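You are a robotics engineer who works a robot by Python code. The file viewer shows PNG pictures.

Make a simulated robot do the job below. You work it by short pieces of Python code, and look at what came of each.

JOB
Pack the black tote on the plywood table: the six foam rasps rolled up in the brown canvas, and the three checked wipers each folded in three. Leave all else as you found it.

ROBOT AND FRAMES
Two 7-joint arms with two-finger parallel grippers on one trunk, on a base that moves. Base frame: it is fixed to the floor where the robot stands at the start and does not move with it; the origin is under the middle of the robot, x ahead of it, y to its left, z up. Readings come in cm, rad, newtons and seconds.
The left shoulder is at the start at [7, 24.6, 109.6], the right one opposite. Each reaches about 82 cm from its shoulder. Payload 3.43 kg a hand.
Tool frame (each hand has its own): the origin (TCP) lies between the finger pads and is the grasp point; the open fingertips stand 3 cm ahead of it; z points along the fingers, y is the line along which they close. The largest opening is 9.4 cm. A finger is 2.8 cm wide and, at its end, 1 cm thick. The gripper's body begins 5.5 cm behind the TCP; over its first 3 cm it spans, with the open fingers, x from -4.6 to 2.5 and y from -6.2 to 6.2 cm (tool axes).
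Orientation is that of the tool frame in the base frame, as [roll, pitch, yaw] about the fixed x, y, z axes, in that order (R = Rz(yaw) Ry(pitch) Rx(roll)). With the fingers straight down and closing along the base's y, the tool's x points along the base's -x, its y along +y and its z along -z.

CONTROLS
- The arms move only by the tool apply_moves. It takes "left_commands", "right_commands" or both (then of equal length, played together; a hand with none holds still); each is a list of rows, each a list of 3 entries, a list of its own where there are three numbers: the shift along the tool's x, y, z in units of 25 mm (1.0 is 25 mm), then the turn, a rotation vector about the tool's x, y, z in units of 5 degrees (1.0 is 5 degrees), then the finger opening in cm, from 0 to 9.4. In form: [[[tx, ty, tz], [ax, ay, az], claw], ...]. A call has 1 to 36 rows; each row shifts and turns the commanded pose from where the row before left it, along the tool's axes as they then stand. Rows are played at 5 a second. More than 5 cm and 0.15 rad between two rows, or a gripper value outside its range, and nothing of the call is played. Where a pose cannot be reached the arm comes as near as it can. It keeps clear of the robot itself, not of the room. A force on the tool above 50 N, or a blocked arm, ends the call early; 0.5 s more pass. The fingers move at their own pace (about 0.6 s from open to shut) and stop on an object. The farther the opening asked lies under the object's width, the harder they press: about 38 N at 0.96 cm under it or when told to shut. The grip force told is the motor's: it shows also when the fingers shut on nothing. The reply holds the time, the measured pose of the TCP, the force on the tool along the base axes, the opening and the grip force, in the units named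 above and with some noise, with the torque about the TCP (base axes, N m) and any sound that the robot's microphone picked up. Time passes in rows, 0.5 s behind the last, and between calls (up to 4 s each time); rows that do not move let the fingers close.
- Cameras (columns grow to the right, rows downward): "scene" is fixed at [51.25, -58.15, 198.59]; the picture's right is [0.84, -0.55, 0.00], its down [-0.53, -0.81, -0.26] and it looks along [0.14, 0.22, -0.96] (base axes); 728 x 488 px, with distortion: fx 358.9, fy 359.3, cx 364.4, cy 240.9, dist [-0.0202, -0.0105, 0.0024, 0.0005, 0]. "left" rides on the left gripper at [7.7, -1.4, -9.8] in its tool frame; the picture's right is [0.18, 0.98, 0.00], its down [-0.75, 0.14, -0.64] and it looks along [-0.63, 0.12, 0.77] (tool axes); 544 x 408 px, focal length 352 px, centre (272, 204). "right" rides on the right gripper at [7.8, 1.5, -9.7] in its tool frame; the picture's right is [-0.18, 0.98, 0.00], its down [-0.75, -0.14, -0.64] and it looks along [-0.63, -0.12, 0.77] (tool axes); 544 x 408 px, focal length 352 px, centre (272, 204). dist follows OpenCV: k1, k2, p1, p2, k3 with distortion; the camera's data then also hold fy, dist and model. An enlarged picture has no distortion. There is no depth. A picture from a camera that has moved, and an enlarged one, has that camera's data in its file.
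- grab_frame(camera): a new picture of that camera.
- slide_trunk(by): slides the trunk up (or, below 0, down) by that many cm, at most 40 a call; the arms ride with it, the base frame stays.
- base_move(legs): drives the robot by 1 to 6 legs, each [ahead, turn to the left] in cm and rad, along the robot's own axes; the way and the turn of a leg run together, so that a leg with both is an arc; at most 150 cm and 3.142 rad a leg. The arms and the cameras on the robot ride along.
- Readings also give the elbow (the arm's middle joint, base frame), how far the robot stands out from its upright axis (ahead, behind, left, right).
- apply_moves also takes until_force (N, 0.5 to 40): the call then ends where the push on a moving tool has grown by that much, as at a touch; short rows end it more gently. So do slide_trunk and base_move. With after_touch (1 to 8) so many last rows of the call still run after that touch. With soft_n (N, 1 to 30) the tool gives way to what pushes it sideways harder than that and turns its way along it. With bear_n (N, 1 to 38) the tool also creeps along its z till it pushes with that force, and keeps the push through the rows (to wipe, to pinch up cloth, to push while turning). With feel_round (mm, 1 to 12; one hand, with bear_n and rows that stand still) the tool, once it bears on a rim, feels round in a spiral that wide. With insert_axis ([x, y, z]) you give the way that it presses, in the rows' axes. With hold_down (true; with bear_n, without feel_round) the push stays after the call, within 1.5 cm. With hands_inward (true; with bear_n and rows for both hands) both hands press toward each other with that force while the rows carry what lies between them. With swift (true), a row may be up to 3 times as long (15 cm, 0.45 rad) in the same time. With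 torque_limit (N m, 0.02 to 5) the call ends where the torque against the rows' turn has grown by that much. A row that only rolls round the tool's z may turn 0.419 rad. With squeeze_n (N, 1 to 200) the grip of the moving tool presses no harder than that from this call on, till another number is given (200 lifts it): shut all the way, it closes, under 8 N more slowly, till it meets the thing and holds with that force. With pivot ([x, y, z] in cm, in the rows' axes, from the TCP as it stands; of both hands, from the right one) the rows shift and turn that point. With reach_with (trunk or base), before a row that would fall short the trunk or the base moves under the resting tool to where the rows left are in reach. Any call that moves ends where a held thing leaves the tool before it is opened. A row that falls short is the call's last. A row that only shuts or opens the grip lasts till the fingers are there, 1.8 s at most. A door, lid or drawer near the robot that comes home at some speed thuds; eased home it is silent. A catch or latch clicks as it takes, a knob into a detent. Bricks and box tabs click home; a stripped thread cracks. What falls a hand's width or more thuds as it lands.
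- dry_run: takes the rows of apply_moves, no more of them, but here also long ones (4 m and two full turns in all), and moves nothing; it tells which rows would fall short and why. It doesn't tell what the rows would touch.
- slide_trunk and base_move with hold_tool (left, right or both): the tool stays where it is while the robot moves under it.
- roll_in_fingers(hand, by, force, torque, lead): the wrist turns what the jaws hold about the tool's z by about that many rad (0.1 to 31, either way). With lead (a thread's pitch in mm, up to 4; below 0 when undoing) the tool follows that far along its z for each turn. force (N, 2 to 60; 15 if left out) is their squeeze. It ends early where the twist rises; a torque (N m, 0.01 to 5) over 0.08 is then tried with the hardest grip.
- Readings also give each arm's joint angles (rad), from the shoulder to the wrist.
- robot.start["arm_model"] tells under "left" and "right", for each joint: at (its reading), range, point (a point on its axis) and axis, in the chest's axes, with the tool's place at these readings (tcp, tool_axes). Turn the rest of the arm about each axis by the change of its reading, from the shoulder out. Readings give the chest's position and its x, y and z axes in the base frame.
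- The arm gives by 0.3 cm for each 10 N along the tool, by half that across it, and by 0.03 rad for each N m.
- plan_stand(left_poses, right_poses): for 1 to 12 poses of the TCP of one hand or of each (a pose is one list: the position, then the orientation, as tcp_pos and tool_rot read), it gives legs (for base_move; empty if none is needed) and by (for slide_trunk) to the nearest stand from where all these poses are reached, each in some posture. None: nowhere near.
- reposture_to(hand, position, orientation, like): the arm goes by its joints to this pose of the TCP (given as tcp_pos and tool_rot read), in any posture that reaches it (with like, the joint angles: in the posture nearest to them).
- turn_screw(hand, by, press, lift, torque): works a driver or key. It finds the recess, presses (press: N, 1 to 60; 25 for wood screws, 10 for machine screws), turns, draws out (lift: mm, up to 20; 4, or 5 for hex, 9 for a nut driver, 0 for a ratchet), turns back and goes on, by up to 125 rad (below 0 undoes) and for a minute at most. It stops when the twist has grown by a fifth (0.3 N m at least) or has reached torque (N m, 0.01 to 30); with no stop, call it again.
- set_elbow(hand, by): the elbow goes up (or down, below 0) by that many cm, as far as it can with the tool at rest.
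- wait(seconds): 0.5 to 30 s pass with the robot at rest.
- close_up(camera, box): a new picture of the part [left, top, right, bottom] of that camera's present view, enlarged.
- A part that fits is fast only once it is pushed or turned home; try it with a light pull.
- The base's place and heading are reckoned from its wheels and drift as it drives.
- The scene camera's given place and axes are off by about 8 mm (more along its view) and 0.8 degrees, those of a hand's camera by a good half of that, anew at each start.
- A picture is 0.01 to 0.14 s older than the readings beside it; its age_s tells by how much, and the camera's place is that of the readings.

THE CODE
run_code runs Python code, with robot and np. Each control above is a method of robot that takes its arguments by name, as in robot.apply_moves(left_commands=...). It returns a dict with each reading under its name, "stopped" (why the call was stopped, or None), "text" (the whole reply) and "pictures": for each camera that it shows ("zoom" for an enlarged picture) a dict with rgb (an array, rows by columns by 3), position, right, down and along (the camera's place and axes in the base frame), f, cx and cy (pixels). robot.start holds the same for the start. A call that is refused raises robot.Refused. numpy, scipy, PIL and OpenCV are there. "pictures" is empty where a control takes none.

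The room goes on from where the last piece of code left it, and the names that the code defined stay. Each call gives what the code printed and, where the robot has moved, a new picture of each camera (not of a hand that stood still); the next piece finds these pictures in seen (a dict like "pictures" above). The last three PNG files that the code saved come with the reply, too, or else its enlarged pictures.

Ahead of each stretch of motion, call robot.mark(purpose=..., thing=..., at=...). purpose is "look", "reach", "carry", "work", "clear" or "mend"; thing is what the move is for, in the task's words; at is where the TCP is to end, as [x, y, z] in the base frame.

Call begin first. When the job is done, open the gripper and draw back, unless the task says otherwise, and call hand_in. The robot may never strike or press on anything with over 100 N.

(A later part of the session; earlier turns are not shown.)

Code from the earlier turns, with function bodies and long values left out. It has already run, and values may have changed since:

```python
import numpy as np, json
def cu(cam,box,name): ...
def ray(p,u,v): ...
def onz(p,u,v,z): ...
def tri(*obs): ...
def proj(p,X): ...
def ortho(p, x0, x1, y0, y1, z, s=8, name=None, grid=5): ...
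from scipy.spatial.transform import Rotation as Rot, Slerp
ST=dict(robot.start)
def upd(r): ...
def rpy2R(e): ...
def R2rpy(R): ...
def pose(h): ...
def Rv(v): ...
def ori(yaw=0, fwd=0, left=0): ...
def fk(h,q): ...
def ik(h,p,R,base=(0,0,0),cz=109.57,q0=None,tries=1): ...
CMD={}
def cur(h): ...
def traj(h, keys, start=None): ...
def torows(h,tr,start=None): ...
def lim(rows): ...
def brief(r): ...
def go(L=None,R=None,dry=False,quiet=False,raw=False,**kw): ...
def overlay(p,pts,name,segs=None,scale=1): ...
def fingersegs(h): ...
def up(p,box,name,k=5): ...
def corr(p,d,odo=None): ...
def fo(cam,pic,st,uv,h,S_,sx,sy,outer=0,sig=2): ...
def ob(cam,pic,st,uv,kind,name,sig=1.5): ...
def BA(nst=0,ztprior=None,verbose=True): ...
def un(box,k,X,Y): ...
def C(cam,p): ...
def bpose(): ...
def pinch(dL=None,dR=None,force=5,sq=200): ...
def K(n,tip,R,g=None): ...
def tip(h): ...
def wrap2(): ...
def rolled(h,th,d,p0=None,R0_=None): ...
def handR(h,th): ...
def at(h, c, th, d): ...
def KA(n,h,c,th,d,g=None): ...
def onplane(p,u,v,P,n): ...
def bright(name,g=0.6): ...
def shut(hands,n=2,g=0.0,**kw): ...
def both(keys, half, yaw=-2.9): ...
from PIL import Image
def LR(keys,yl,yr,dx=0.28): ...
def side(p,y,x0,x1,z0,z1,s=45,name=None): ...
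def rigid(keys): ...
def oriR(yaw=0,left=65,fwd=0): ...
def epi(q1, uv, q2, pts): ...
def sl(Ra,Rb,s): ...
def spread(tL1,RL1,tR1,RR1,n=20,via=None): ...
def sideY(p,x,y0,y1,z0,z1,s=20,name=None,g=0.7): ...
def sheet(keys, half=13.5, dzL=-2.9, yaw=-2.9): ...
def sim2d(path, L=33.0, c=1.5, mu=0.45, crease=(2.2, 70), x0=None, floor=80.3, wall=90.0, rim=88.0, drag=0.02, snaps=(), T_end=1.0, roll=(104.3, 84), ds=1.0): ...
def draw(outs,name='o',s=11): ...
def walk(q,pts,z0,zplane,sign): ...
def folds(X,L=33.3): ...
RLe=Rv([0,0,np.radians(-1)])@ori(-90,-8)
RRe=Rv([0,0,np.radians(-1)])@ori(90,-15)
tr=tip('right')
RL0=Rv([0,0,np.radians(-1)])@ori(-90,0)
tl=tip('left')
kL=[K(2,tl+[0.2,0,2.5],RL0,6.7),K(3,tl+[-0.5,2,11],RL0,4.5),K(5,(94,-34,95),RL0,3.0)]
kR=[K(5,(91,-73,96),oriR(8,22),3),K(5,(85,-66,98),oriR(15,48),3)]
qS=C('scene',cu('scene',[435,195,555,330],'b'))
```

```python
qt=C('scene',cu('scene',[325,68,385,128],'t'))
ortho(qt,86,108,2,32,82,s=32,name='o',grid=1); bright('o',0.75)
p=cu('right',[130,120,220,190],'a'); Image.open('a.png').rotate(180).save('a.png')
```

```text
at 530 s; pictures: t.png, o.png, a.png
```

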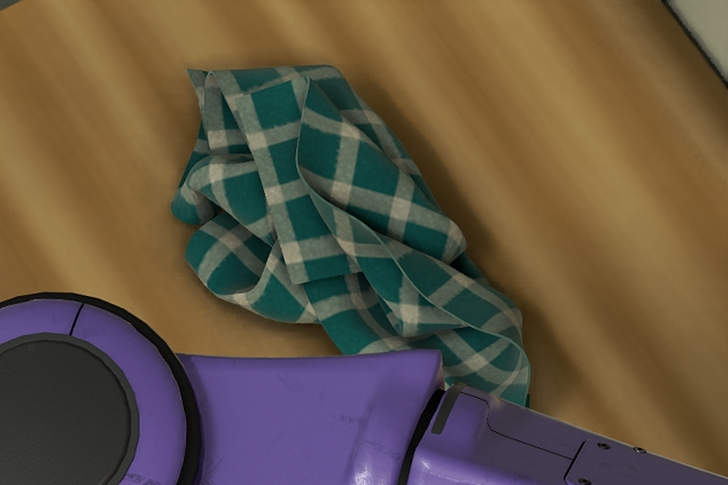

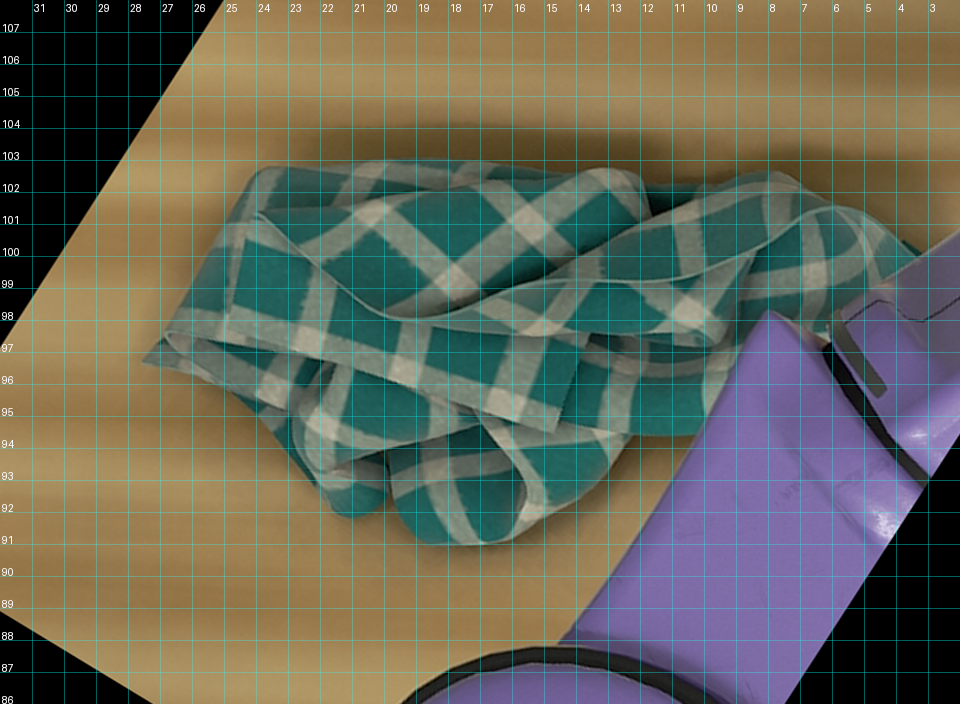

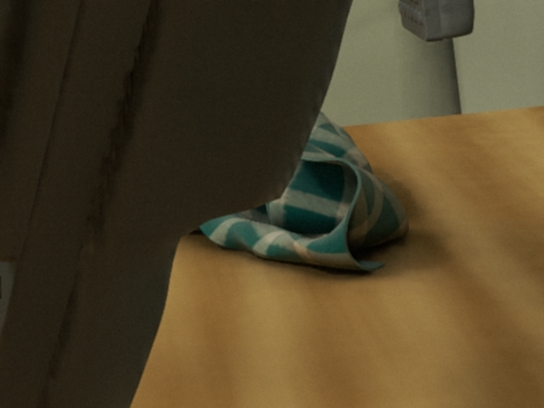

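```python
robot.mark(purpose='reach',thing='corner of the teal checked wiper',at=[97,18,90])
RT=Rv([0,0,np.radians(-25)])@ori(-90,0,45)
kL=[K(6,(93,-14,97),Rv([0,0,np.radians(-12)])@ori(-90,0,22),3),K(6,(94,9,95),RT,3)]
kR=[K(12,(80,-57,97),oriR(5,68),5)]
go(L=kL,R=kR,dry=True)
r=go(L=kL,R=kR)
qt=C('scene',cu('scene',[325,68,385,128],'t'))
```

```text
{'left_commands': array([4.57, 0.08]), 'right_commands': array([1.1 , 0.03])} 12 every row is in reach
t 533.0 stopped: None
  left [93.09, 7.02, 97.07] [-3.131, -0.789, 1.124] F [0.3, -0.9, 2.7] w 3.04 0.1 q [1.993, 1.583, 1.168, 1.791, -1.813, -1.738, -1.203]
  right [80.0, -59.74, 98.28] [-3.14, 1.185, -1.484] F [1.0, 2.6, 0.9] w 4.98 0.2 q [1.583, 1.192, 1.414, 2.264, -0.396, -0.745, -1.035]
  ["left joints allow a turn about the tool's z of: [1.745, -4.189]", "right joints allow a turn about the tool's z of: [5.236, -2.443]"]
at 533 s; pictures: scene, right, left, t.png
```

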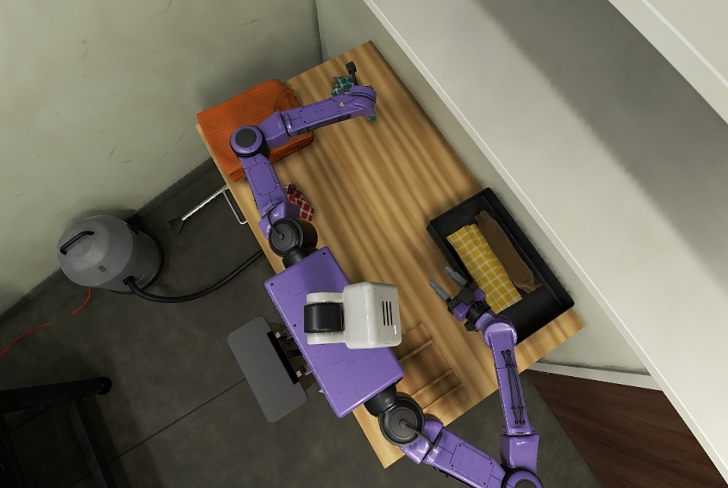

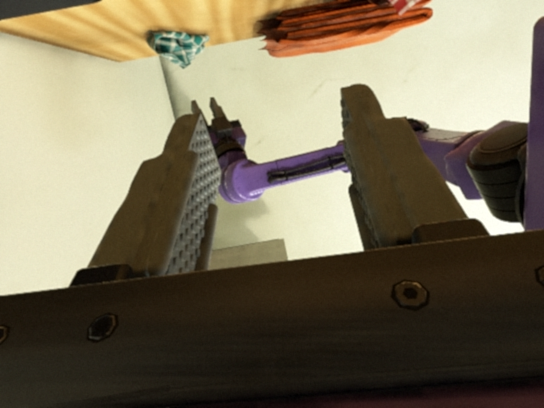

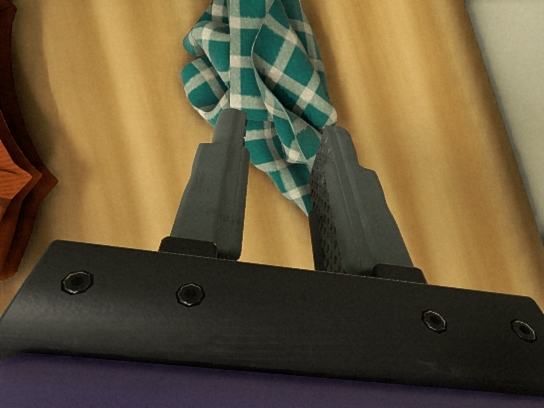

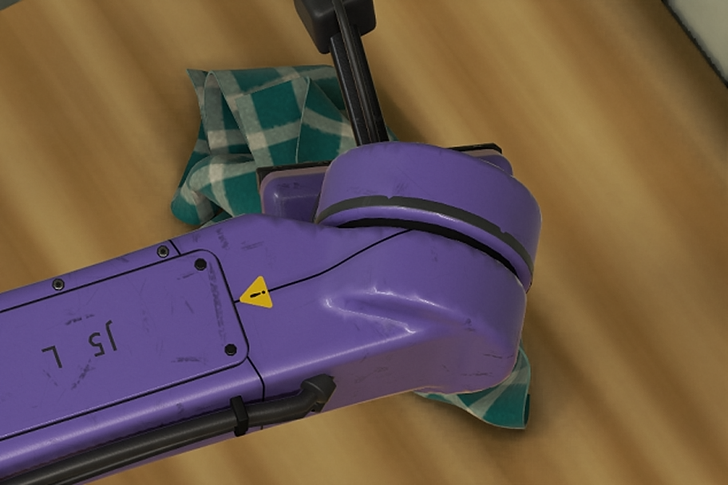

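```python
qRz=C('right',cu('right',[135,15,225,82],'a')); Image.open('a.png').rotate(180).resize((1088,816)).save('a2.png'); bright('a2',0.75)
qLz=C('left',cu('left',[150,0,370,165],'l')); Image.open('l.png').resize((1088,816)).save('l2.png')
```

```text
at 533 s; pictures: a2.png, l.png, l2.png
```

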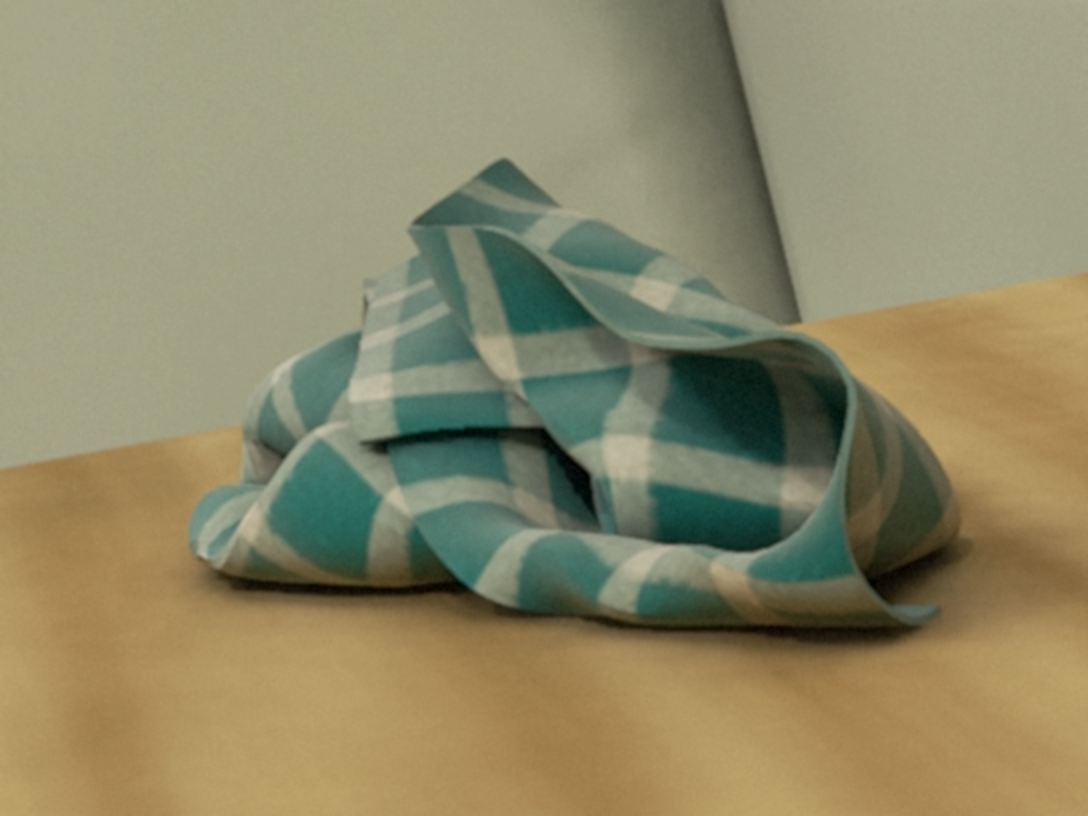

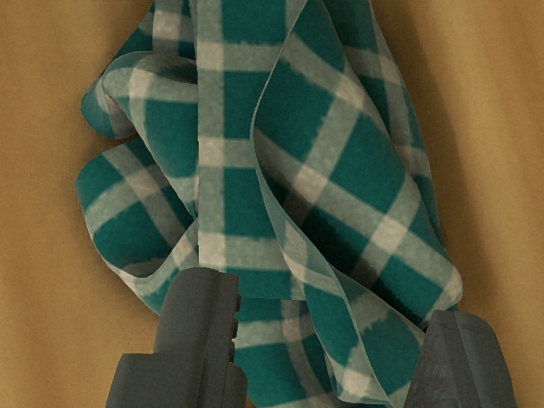

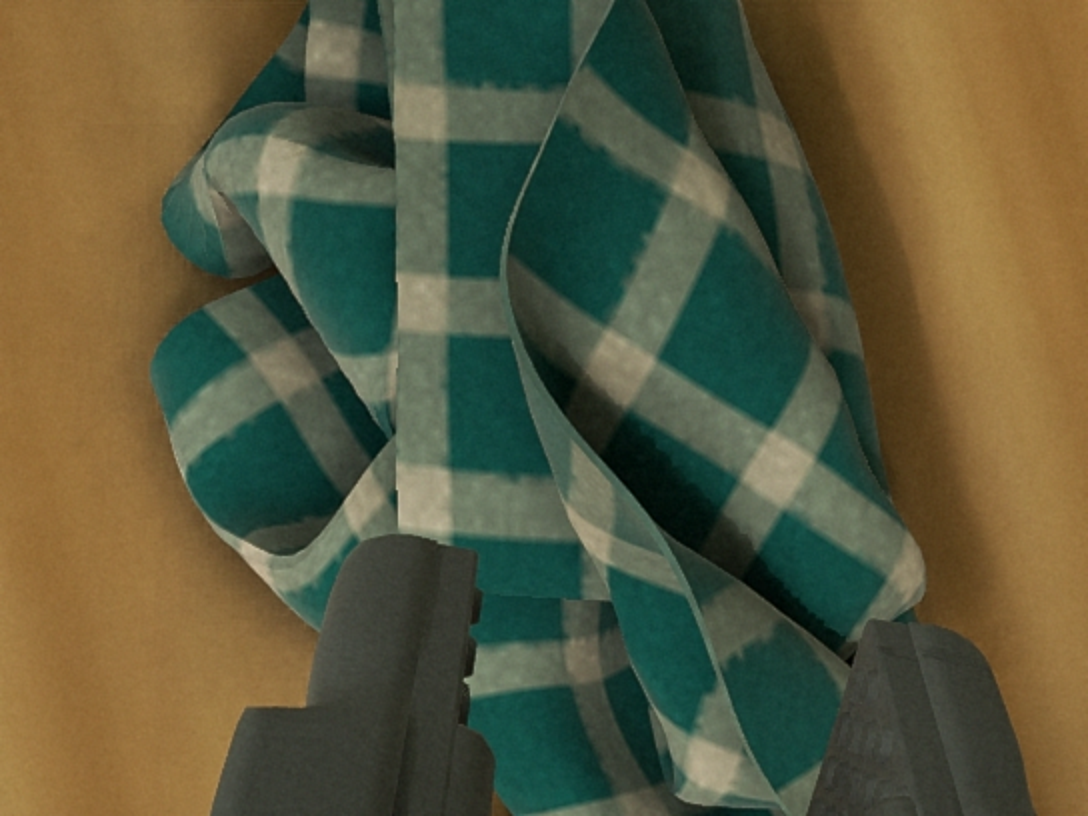

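```python
qL2=C('left',cu('left',[230,110,370,240],'l')); bright('l',0.75)
qt=C('scene',cu('scene',[355,100,385,128],'t')); bright('t',0.75)
rp=lambda u,v:(544-u/2,408-v/2)
polyL=[(307,0),(270,80),(253,130),(262,170),(290,220),(330,270),(355,340),(390,408)]
for uv in[(505,158),(410,228),(490,228),(570,272),(660,345)]: print(uv,epi(qRz,rp(*uv),qLz,polyL))
```

```text
(505, 158) (array([96.68, 10.45, 87.49]), 0.0, array([362.24, 354.07]))
(410, 228) (array([96.07, 17.69, 85.85]), 0.0, array([253., 130.]))
(490, 228) (array([98.16, 20.52, 85.27]), 0.01, array([291.69,  33.1 ]))
(570, 272) (array([97.31, 10.31, 85.48]), 0.0, array([370.69, 370.48]))
(660, 345) (array([98.11,  9.26, 84.17]), 0.22, array([390., 408.]))
at 533 s; pictures: l.png, t.png
```

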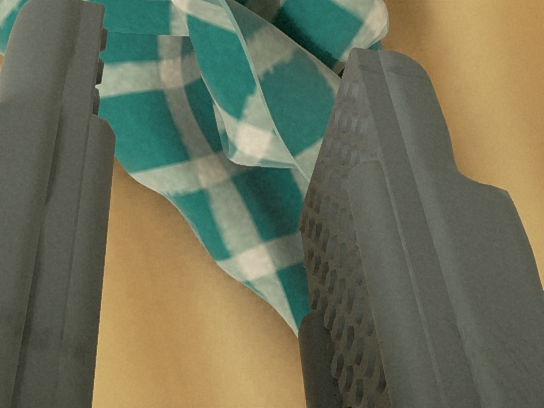

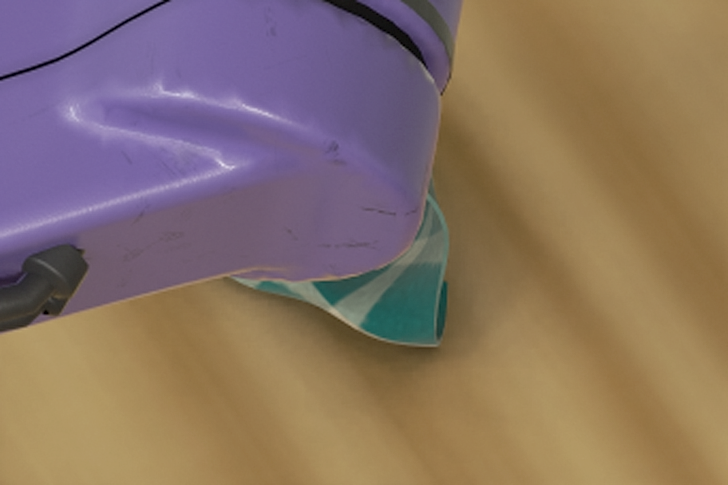

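```python
pairs={'K1':((360,440),(200,296)),'short edge 3cm':((520,428),(293,300)),'cross1':((372,385),(212,251)),'cross2':((378,338),(212,152)),'cross3':((385,298),(211,57)),'under':((528,492),(293,326))}
for n,(a,b) in pairs.items(): print(n,tri((qRz,*rp(*a)),(qLz,*b)))
# the layer below: its left boundary
polyU=[(100,118),(118,168),(165,195),(190,225),(215,260),(260,295),(298,335)]
for uv in[(388,447),(410,510),(450,570),(500,603),(600,615),(700,622)]: print(uv,epi(qRz,rp(*uv),qL2,polyU))
print(tri((qRz,*rp(515,555)),(qL2,212,172)), tri((qRz,*rp(405,497)),(qL2,105,85)))
```

```text
K1 (array([93.64, 14.44, 82.83]), [0.07, 0.07])
short edge 3cm (array([96.42, 13.62, 82.66]), [0.06, 0.06])
cross1 (array([94.28, 15.46, 83.56]), [0.03, 0.03])
cross2 (array([95.09, 18.25, 83.97]), [0.0, 0.0])
cross3 (array([95.86, 20.91, 84.31]), [0.0, 0.0])
under (array([96.28, 13.06, 81.7 ]), [0.02, 0.02])
(388, 447) (array([93.88, 12.06, 83.  ]), 0.09, array([100., 118.]))
(410, 510) (array([94.03, 12.3 , 81.89]), 0.06, array([100., 118.]))
(450, 570) (array([94.26, 11.29, 81.  ]), 0.0, array([115.52, 161.1 ]))
(500, 603) (array([94.87, 10.62, 80.47]), 0.0, array([143.93, 182.9 ]))
(600, 615) (array([96.04,  8.26, 80.45]), 0.0, array([211.55, 255.17]))
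(700, 622) (array([97.23,  6.33, 80.45]), 0.0, array([275.72, 311.55]))
(array([95.9 , 10.35, 81.31]), [0.64, 0.64]) (array([94.26, 13.07, 82.  ]), [0.2, 0.2])
at 533 s; pictures: none, as the robot has not moved
```

```python
qLf=C('left',robot.grab_frame(camera='left')['pictures']['left']); qRf=C('right',robot.grab_frame(camera='right')['pictures']['right'])
for z in(81,85,88): print(z,onz(qLf,57,180,z),onz(qLf,14,30,z),onz(qLf,18,272,z))
cu('right',[240,0,340,75],'a'); Image.open('a.png').rotate(180).save('a.png')
def frame(z,x):
    z=np.array(z,float); z/=np.linalg.norm(z); x=np.array(x,float); x-=z*(x@z); x/=np.linalg.norm(x); return np.stack([x,np.cross(z,x),z],1)
RK=frame((0.22,0.756,-0.616),(-0.96,0.28,0))
tK=np.array([94.74,16.04,82.98])
print('cam',tK-12.8*RK[:,2]+7.7*RK[:,0]-1.4*RK[:,1], Rot.from_matrix(RK@cur('left')[1].T).magnitude())
kL=[K(12,tK-RK[:,2]*7+[0,0,1],RK,3.6),K(2,tK-RK[:,2]*3.0,RK,3.6)]
go(L=kL+[K(3,tK,RK,3.6),K(4,tK+[-2,-4,12],RK),K(15,(77,-34,117),ori(-100))],dry=True)
```

```text
81 [79.72 13.96 81.  ] [79.72 26.16 81.  ] [75.41  8.11 81.  ]
85 [81.29 12.87 85.  ] [81.29 23.35 85.  ] [77.59  7.85 85.  ]
88 [82.47 12.05 88.  ] [82.47 21.24 88.  ] [79.23  7.65 88.  ]
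cam [84.29  7.69 89.77] 1.6785130757562379
{'left_commands': array([4.38, 0.14])} 36 every row is in reach
at 533 s; pictures: scene, a.png
```

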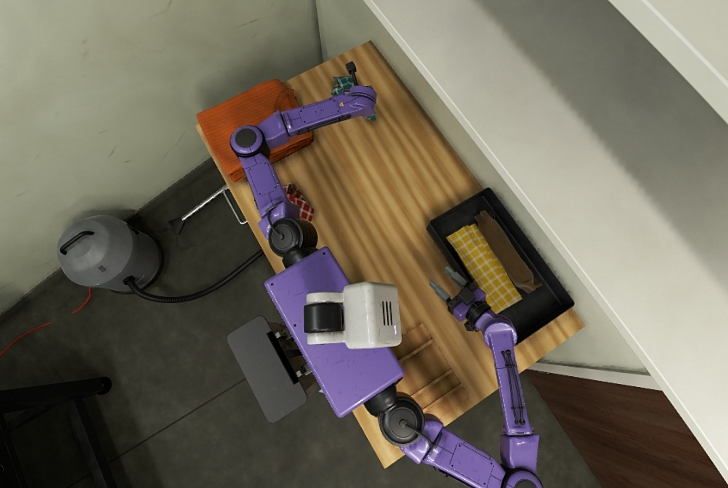

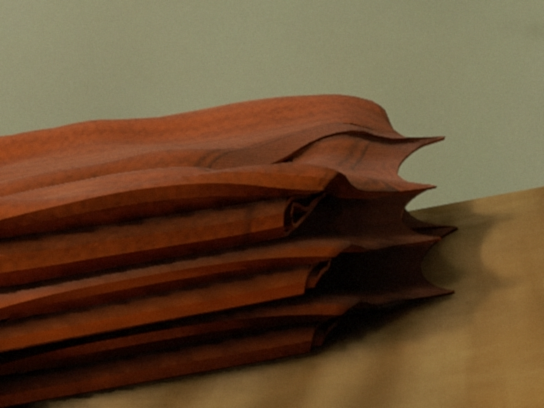

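```python
robot.mark(purpose='reach',thing='corner of the teal checked wiper',at=list(np.round(tK-3*RK[:,2],1)))
kL=[K(13,tK-RK[:,2]*7+[0,0,1.5],RK,3.6),K(3,tK-RK[:,2]*2.6,RK,3.6)]
r=go(L=kL); print(ST['left_elbow'],tip('left'))
qLz=C('left',cu('left',[170,0,410,180],'l')); Image.open('l.png').resize((1088,816)).save('l2.png'); bright('l2',0.75)
print(proj(qLz,[93.64,14.44,82.83])*2,proj(qLz,[96.42,13.62,82.66])*2)
qRz=C('right',cu('right',[135,15,225,82],'a')); Image.open('a.png').rotate(180).save('a2.png'); bright('a2',0.75)
```

```text
t 536.7 stopped: None
  left [93.39, 11.84, 86.35] [2.234, -0.01, 2.859] F [0.4, -1.0, 2.9] w 3.62 0.0 q [1.829, 1.443, 0.955, 1.578, -2.073, -1.485, 0.632]
  right [79.98, -59.75, 98.28] [-3.138, 1.183, -1.482] F [1.0, 2.6, 0.8] w 4.98 0.1 q [1.583, 1.192, 1.414, 2.264, -0.396, -0.747, -1.035]
  ["left joints allow a turn about the tool's z of: [3.665, -2.269]"]
[57.9, -1.0, 109.8] [94.03 14.12 84.5 ]
[387.86 547.85] [334.67 786.22]
at 537 s; pictures: scene, left, l2.png, a.png, a2.png
```

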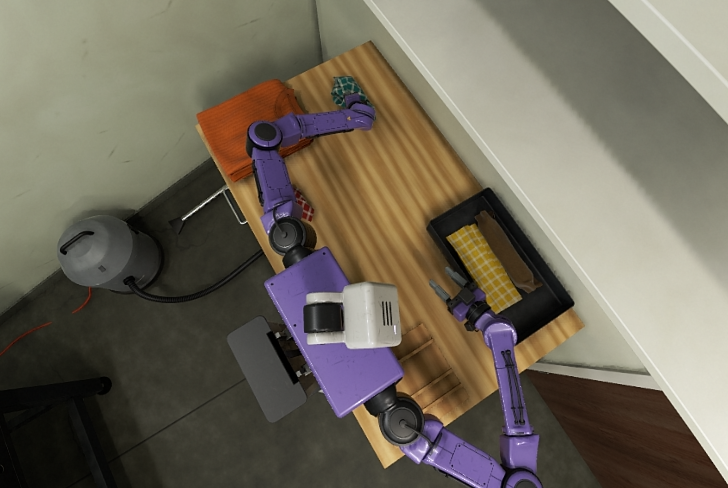

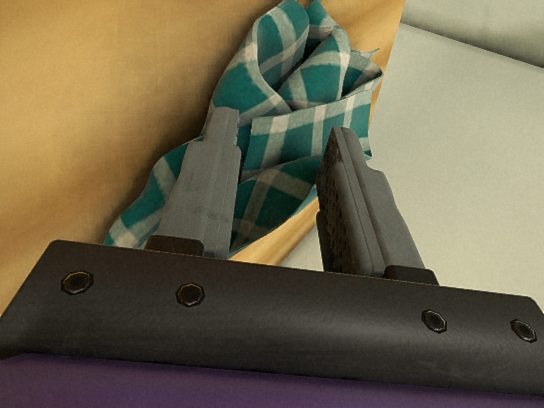

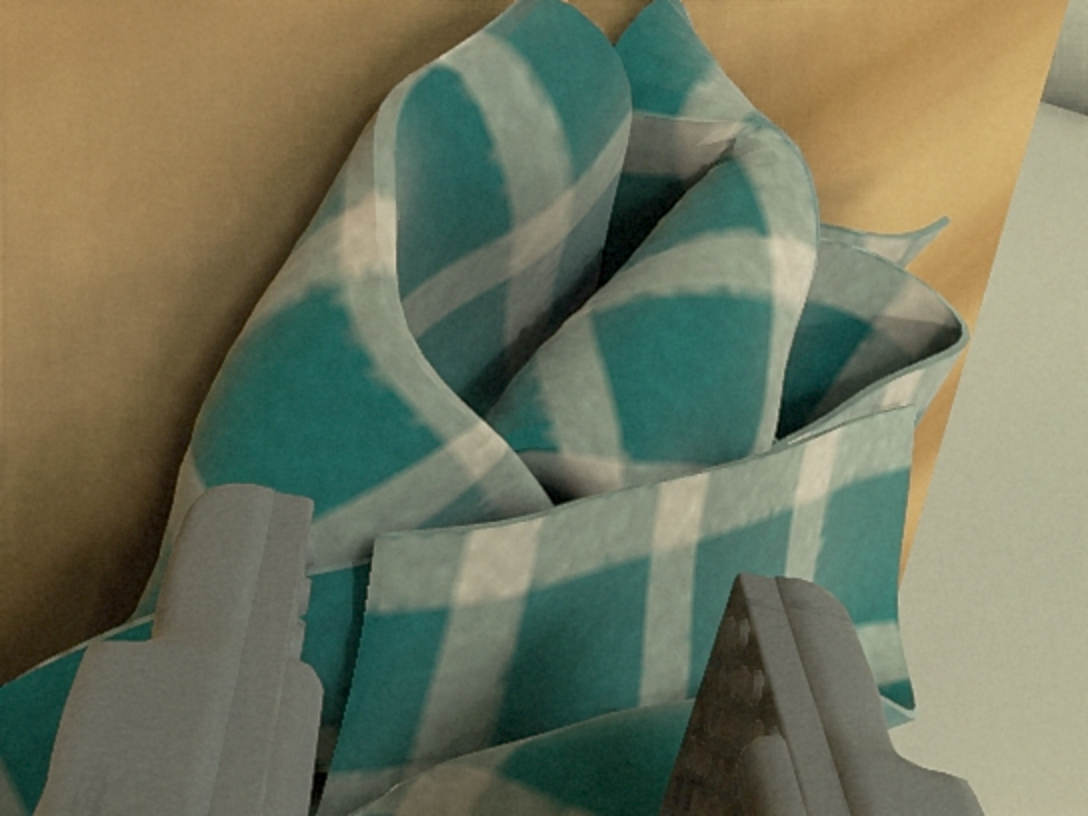

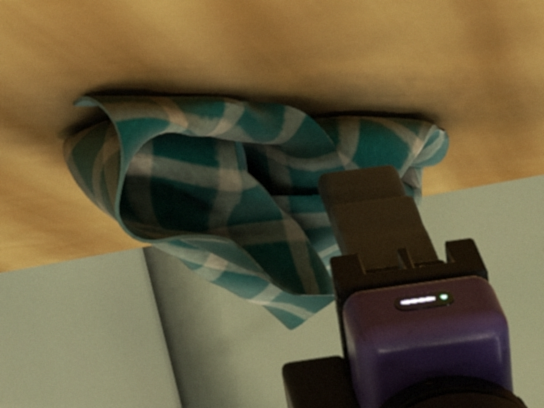

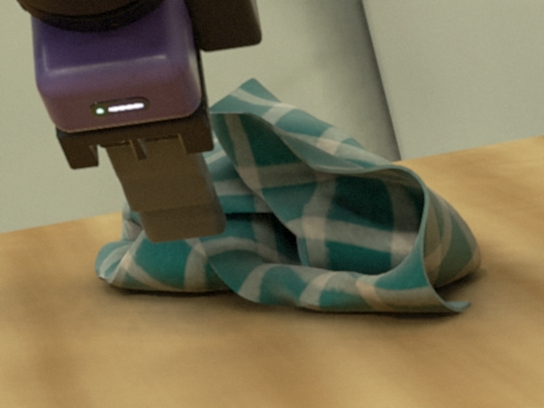

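```python
r=go(L=[K(5,tK+[0.08,0,0],RK,3.6)],until_force=6); print(tip('left'))
qLz=C('left',cu('left',[170,0,410,240],'l')); Image.open('l.png').resize((1088,816)).save('l2.png'); bright('l2',0.75)
```

```text
t 538.3 stopped: None
  left [94.08, 13.73, 84.79] [2.236, -0.011, 2.859] F [0.2, -1.1, 3.1] w 3.62 0.1 q [1.796, 1.4, 0.937, 1.478, -2.087, -1.388, 0.595]
  right [79.99, -59.74, 98.26] [-3.14, 1.183, -1.484] F [0.9, 2.4, 1.0] w 4.98 0.0 q [1.59, 1.192, 1.415, 2.265, -0.394, -0.75, -1.026]
  ["left joints allow a turn about the tool's z of: [3.665, -2.443]"]
[94.72 16.   82.94]
at 538 s; pictures: scene, left, l.png, l2.png
```

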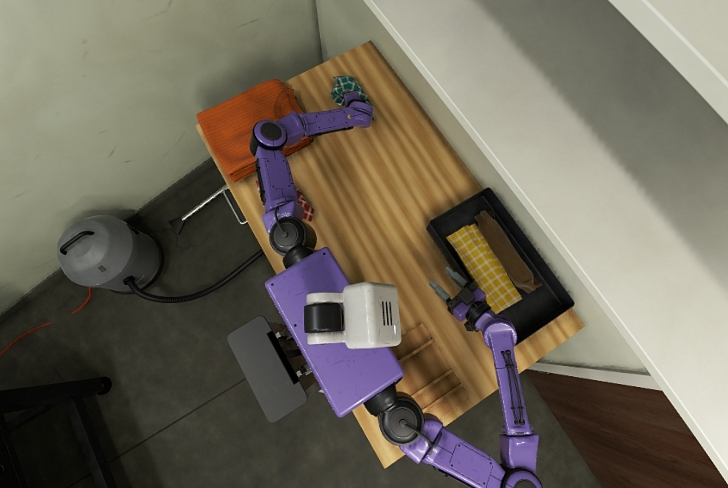

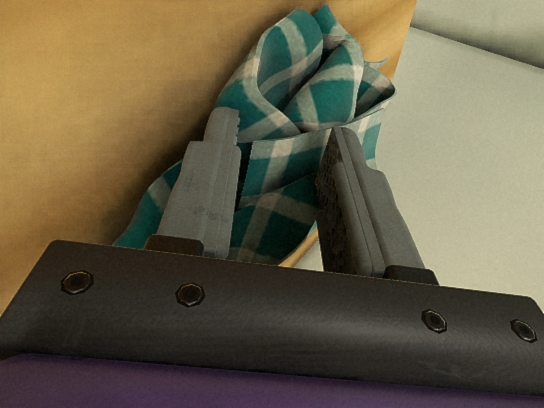

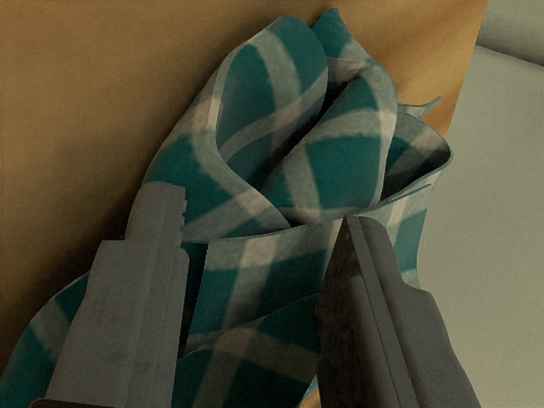

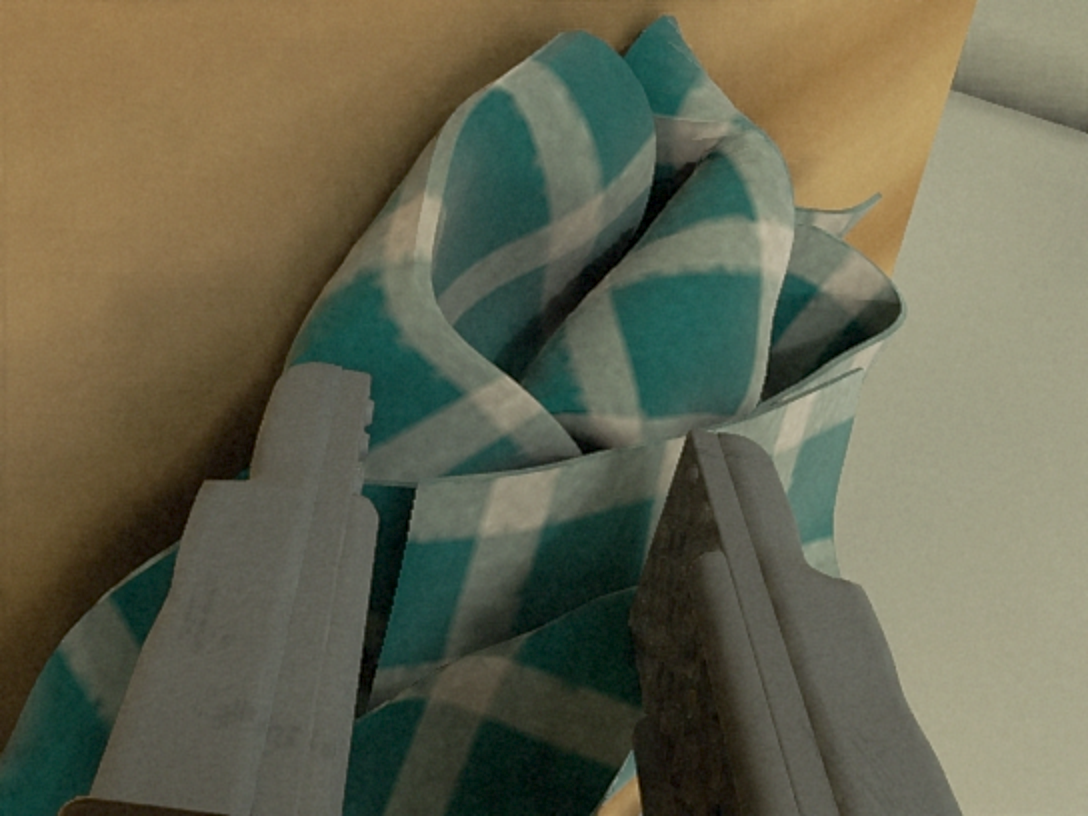

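```python
def intool(q,uv,h,xt):
    p,R=pose(h); o,d=ray(q,*uv); o=R.T@(o-p-3*R[:,2]); d=R.T@d; return np.round(o+d*(xt-o[0])/d[0],2)
for xt in(0.3,0.6,0.9): print(intool(qLz,(208,243),'left',xt))
print('finger corner',intool(qLz,(185,187),'left',1.4),intool(qLz,(347,216),'left',1.4))
qRz=C('right',cu('right',[135,15,225,82],'a')); Image.open('a.png').rotate(180).resize((1088,816)).save('a2.png'); bright('a2',0.75)
```

```text
[ 0.3  -1.25 -0.45]
[ 0.6  -1.27 -0.96]
[ 0.9  -1.29 -1.47]
finger corner [ 1.4  -1.96 -0.04] [ 1.4   1.86 -0.06]
at 538 s; pictures: a.png, a2.png
```

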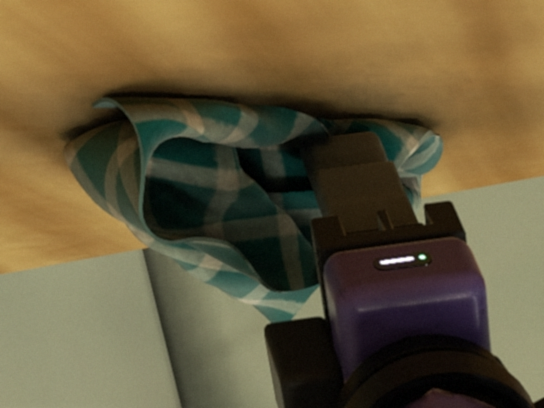

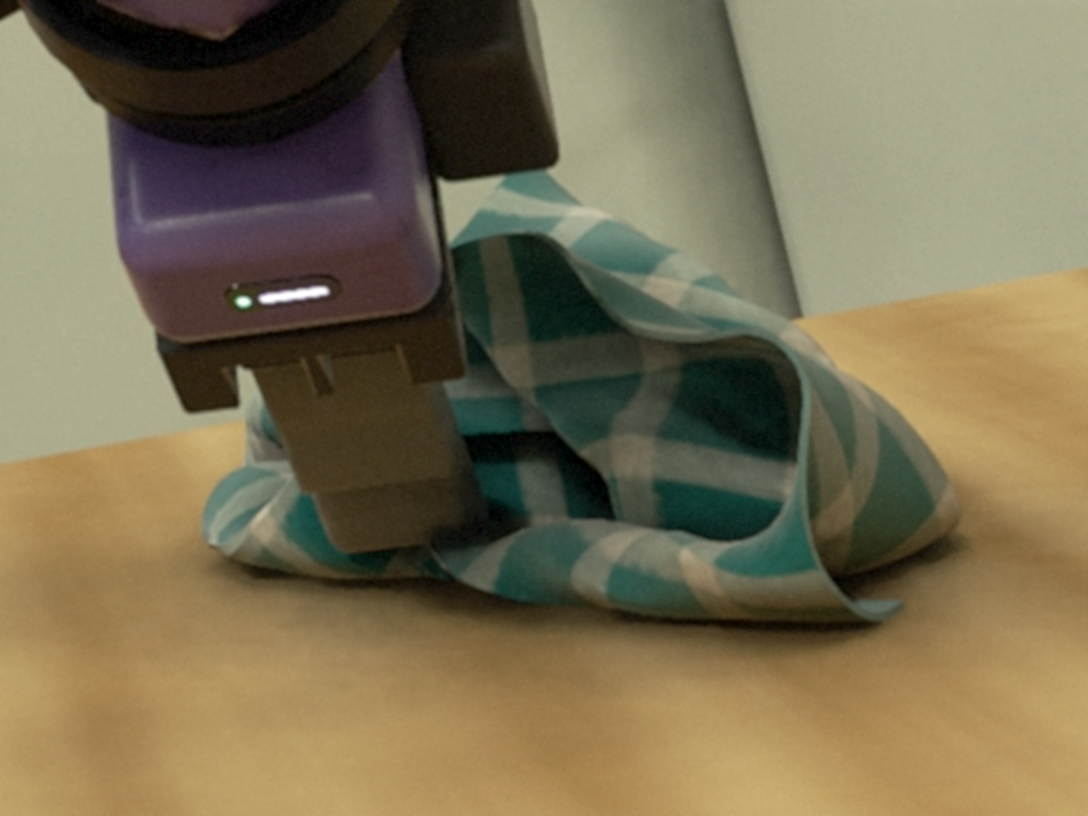

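```python
t1=tK+[0.08,0,0]+RK[:,2]*0.9-RK[:,1]*0.15
r=go(L=[K(3,t1,RK,2.0)],quiet=True)
qLz=C('left',cu('left',[190,50,370,200],'l')); bright('l',0.75)
shut(['left'],n=2)
qLz=C('left',cu('left',[190,50,370,200],'l2')); bright('l2',0.75)
qRz=C('right',cu('right',[135,15,225,82],'a')); Image.open('a.png').rotate(180).save('a.png'); bright('a',0.75)
```

```text
[('left', 0.23, 7.1, [0.0, -1.0, 3.3])] None
at 545 s; pictures: scene, left, l.png, l2.png, a.png
```

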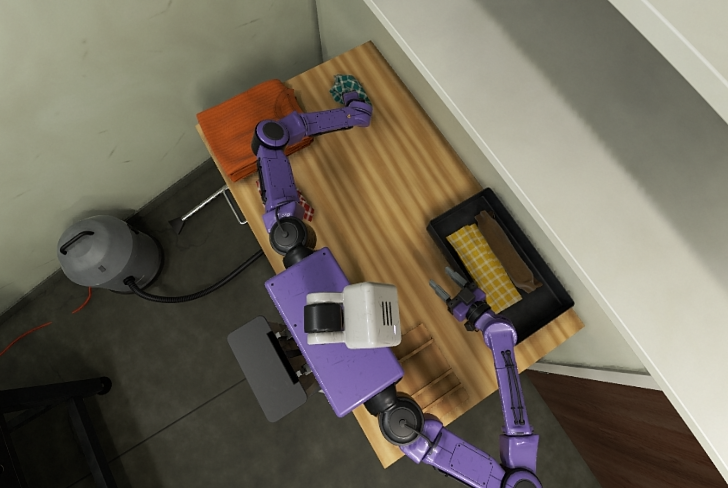

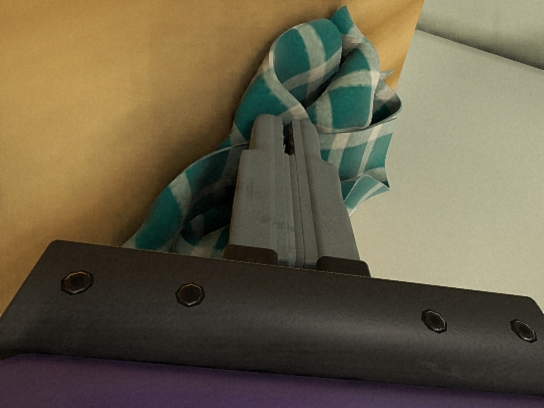

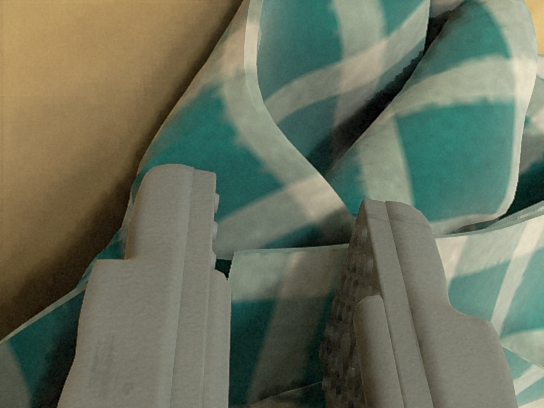

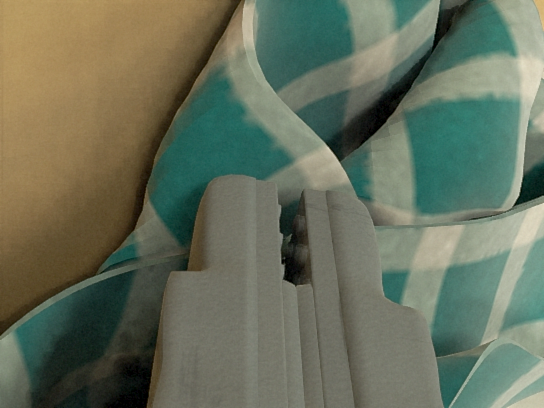

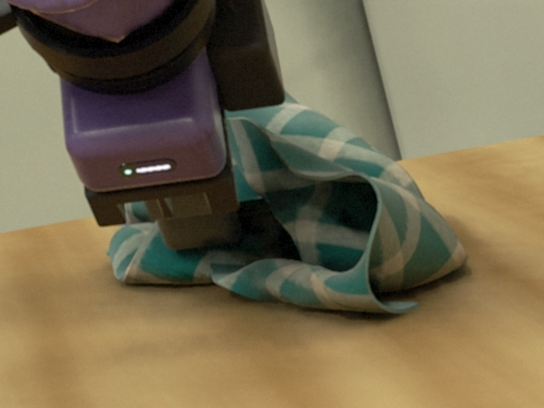

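```python
shut(['left'],n=2,squeeze_n=30)
qz=C('right',cu('right',[180,190,340,290],'a')); bright('a',0.8)
qs=C('scene',robot.grab_frame(camera='scene')['pictures']['scene'])
for uv in[(363,0),(540,208),(728,430)]:
    o,d=ray(qs,*uv); print([np.round(o+d*(z-o[2])/d[2],1) for z in(130,150,170)])
o,d=ray(qRf,286,240); print([np.round(o+d*(z-o[2])/d[2],1) for z in(125,130,135,140,150)])
```

```text
[('left', 0.2, 38.2, [0.0, -1.0, 3.2])] None
[array([ 96.2,   6.8, 130. ]), array([ 83. , -12.6, 150. ]), array([ 69.9, -32. , 170. ])]
[array([ 96.5, -58.1, 130. ]), array([ 83.3, -58.4, 150. ]), array([ 70. , -58.7, 170. ])]
[array([  98.3, -110.1,  130. ]), array([ 84.6, -95. , 150. ]), array([ 70.8, -80. , 170. ])]
[array([ 81. ,  -2.7, 125. ]), array([ 81.1,   8.9, 130. ]), array([ 81.3,  20.5, 135. ]), array([ 81.5,  32. , 140. ]), array([ 81.9,  55.1, 150. ])]
at 545 s; pictures: scene, a.png
```

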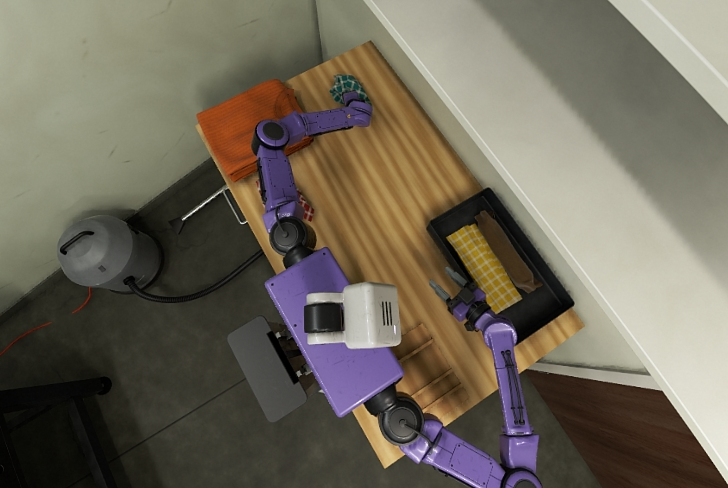

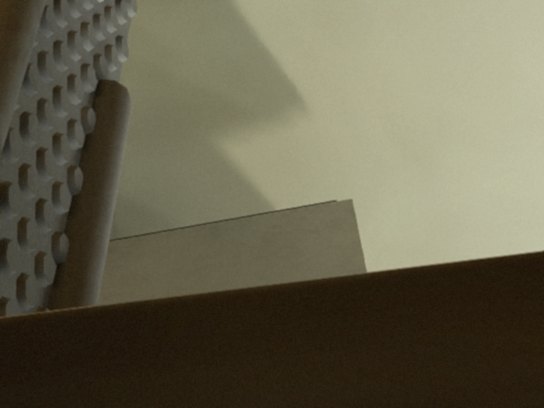

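```python
robot.mark(purpose='work',thing='teal checked wiper, lifted by a corner to open it out',at=[74.5,-35,124.5])
R1=ori(-90)
kL=[K(4,(94,13,91),sl(RK,R1,0.1)),K(5,(90,2,105),sl(RK,R1,0.35)),K(6,(82,-18,116),sl(RK,R1,0.7)),K(6,(74.5,-35,121.5),R1)]
go(L=kL,dry=True)
r=go(L=kL)
upd(robot.wait(seconds=2))
qS=C('scene',cu('scene',[335,170,435,270],'b'))
pr=robot.grab_frame(camera='right')['pictures']['right']; qR=C('right',pr); Image.fromarray(pr['rgb']).resize((1088,816)).save('a.png'); bright('a',0.7)
```

```text
{'left_commands': array([4.16, 0.09])} 21 every row is in reach
t 549.8 stopped: None
  left [74.7, -35.15, 124.42] [-3.136, -0.005, 1.571] F [-0.2, -0.4, 0.1] w 0.19 38.1 q [2.749, 0.878, 1.304, 1.881, 0.407, -2.58, 0.593]
  right [79.97, -59.74, 98.28] [-3.138, 1.183, -1.482] F [1.2, 3.1, 0.7] w 4.98 0.1 q [1.585, 1.192, 1.414, 2.264, -0.396, -0.747, -1.031]
  ["left joints allow a turn about the tool's z of: [3.84, -2.618]"]
at 552 s; pictures: scene, left, b.png, a.png
```

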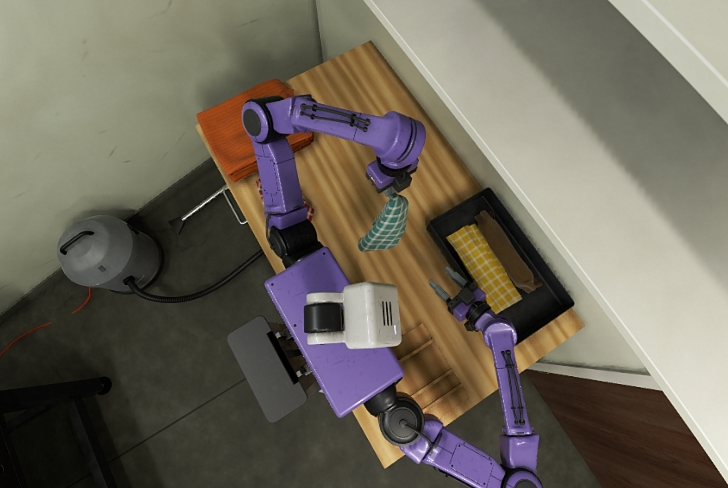

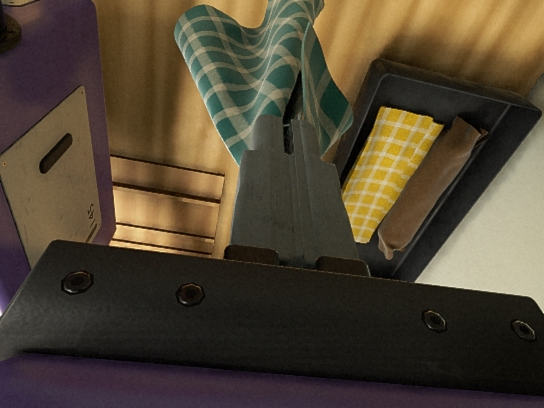

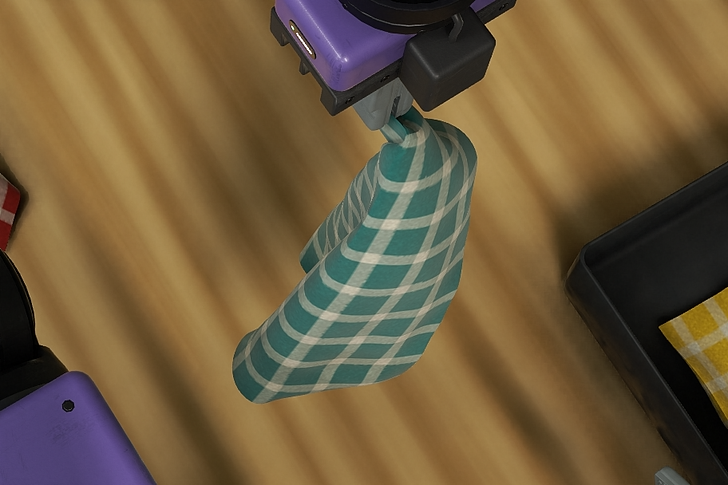

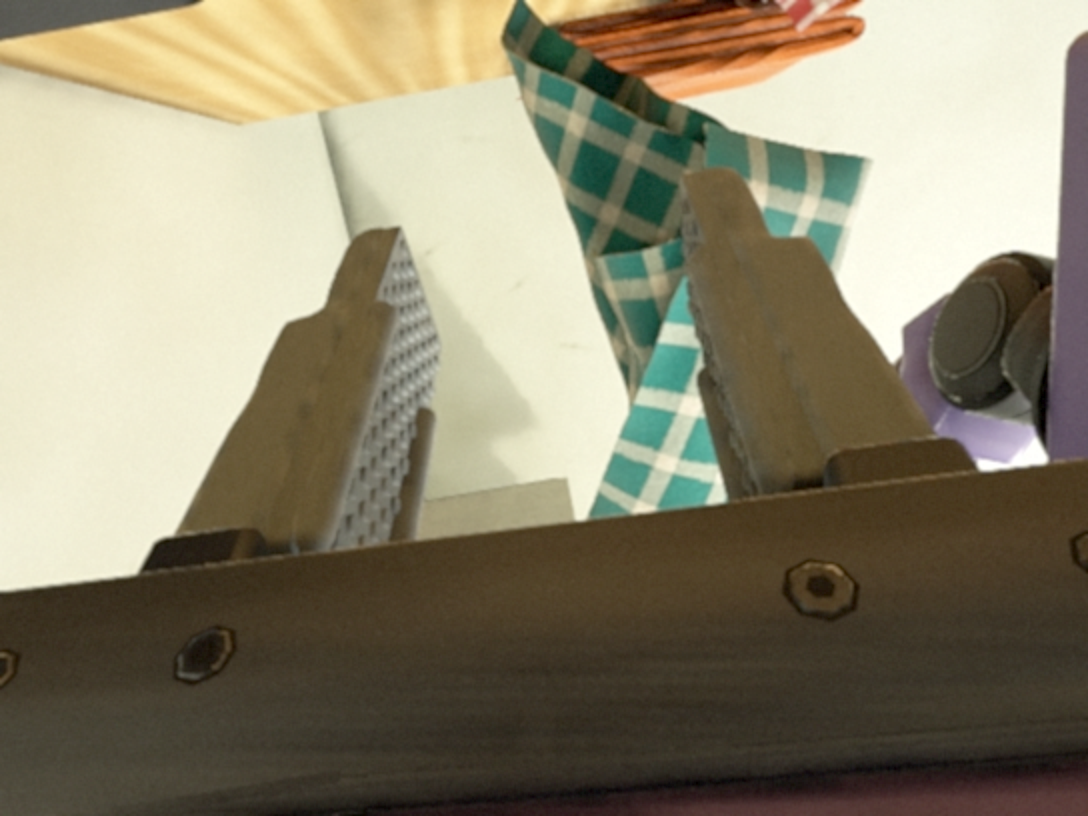

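```python
qRz=C('right',cu('right',[200,0,480,210],'a')); Image.open('a.png').rotate(180).resize((1088,816)).save('a2.png'); bright('a2',0.8)
qLz=C('left',cu('left',[150,0,390,180],'l')); Image.open('l.png').resize((1088,816)).save('l2.png'); bright('l2',0.8)
qS=C('scene',cu('scene',[350,188,420,258],'b')); Image.open('b.png').resize((1092,728)).save('b2.png'); bright('b2',0.8)
import os
for f in('a2','l2','b2'): Image.open(f+'.png').save(f+'.png')
```

```text
at 554 s; pictures: a2.png, l2.png, b2.png
```

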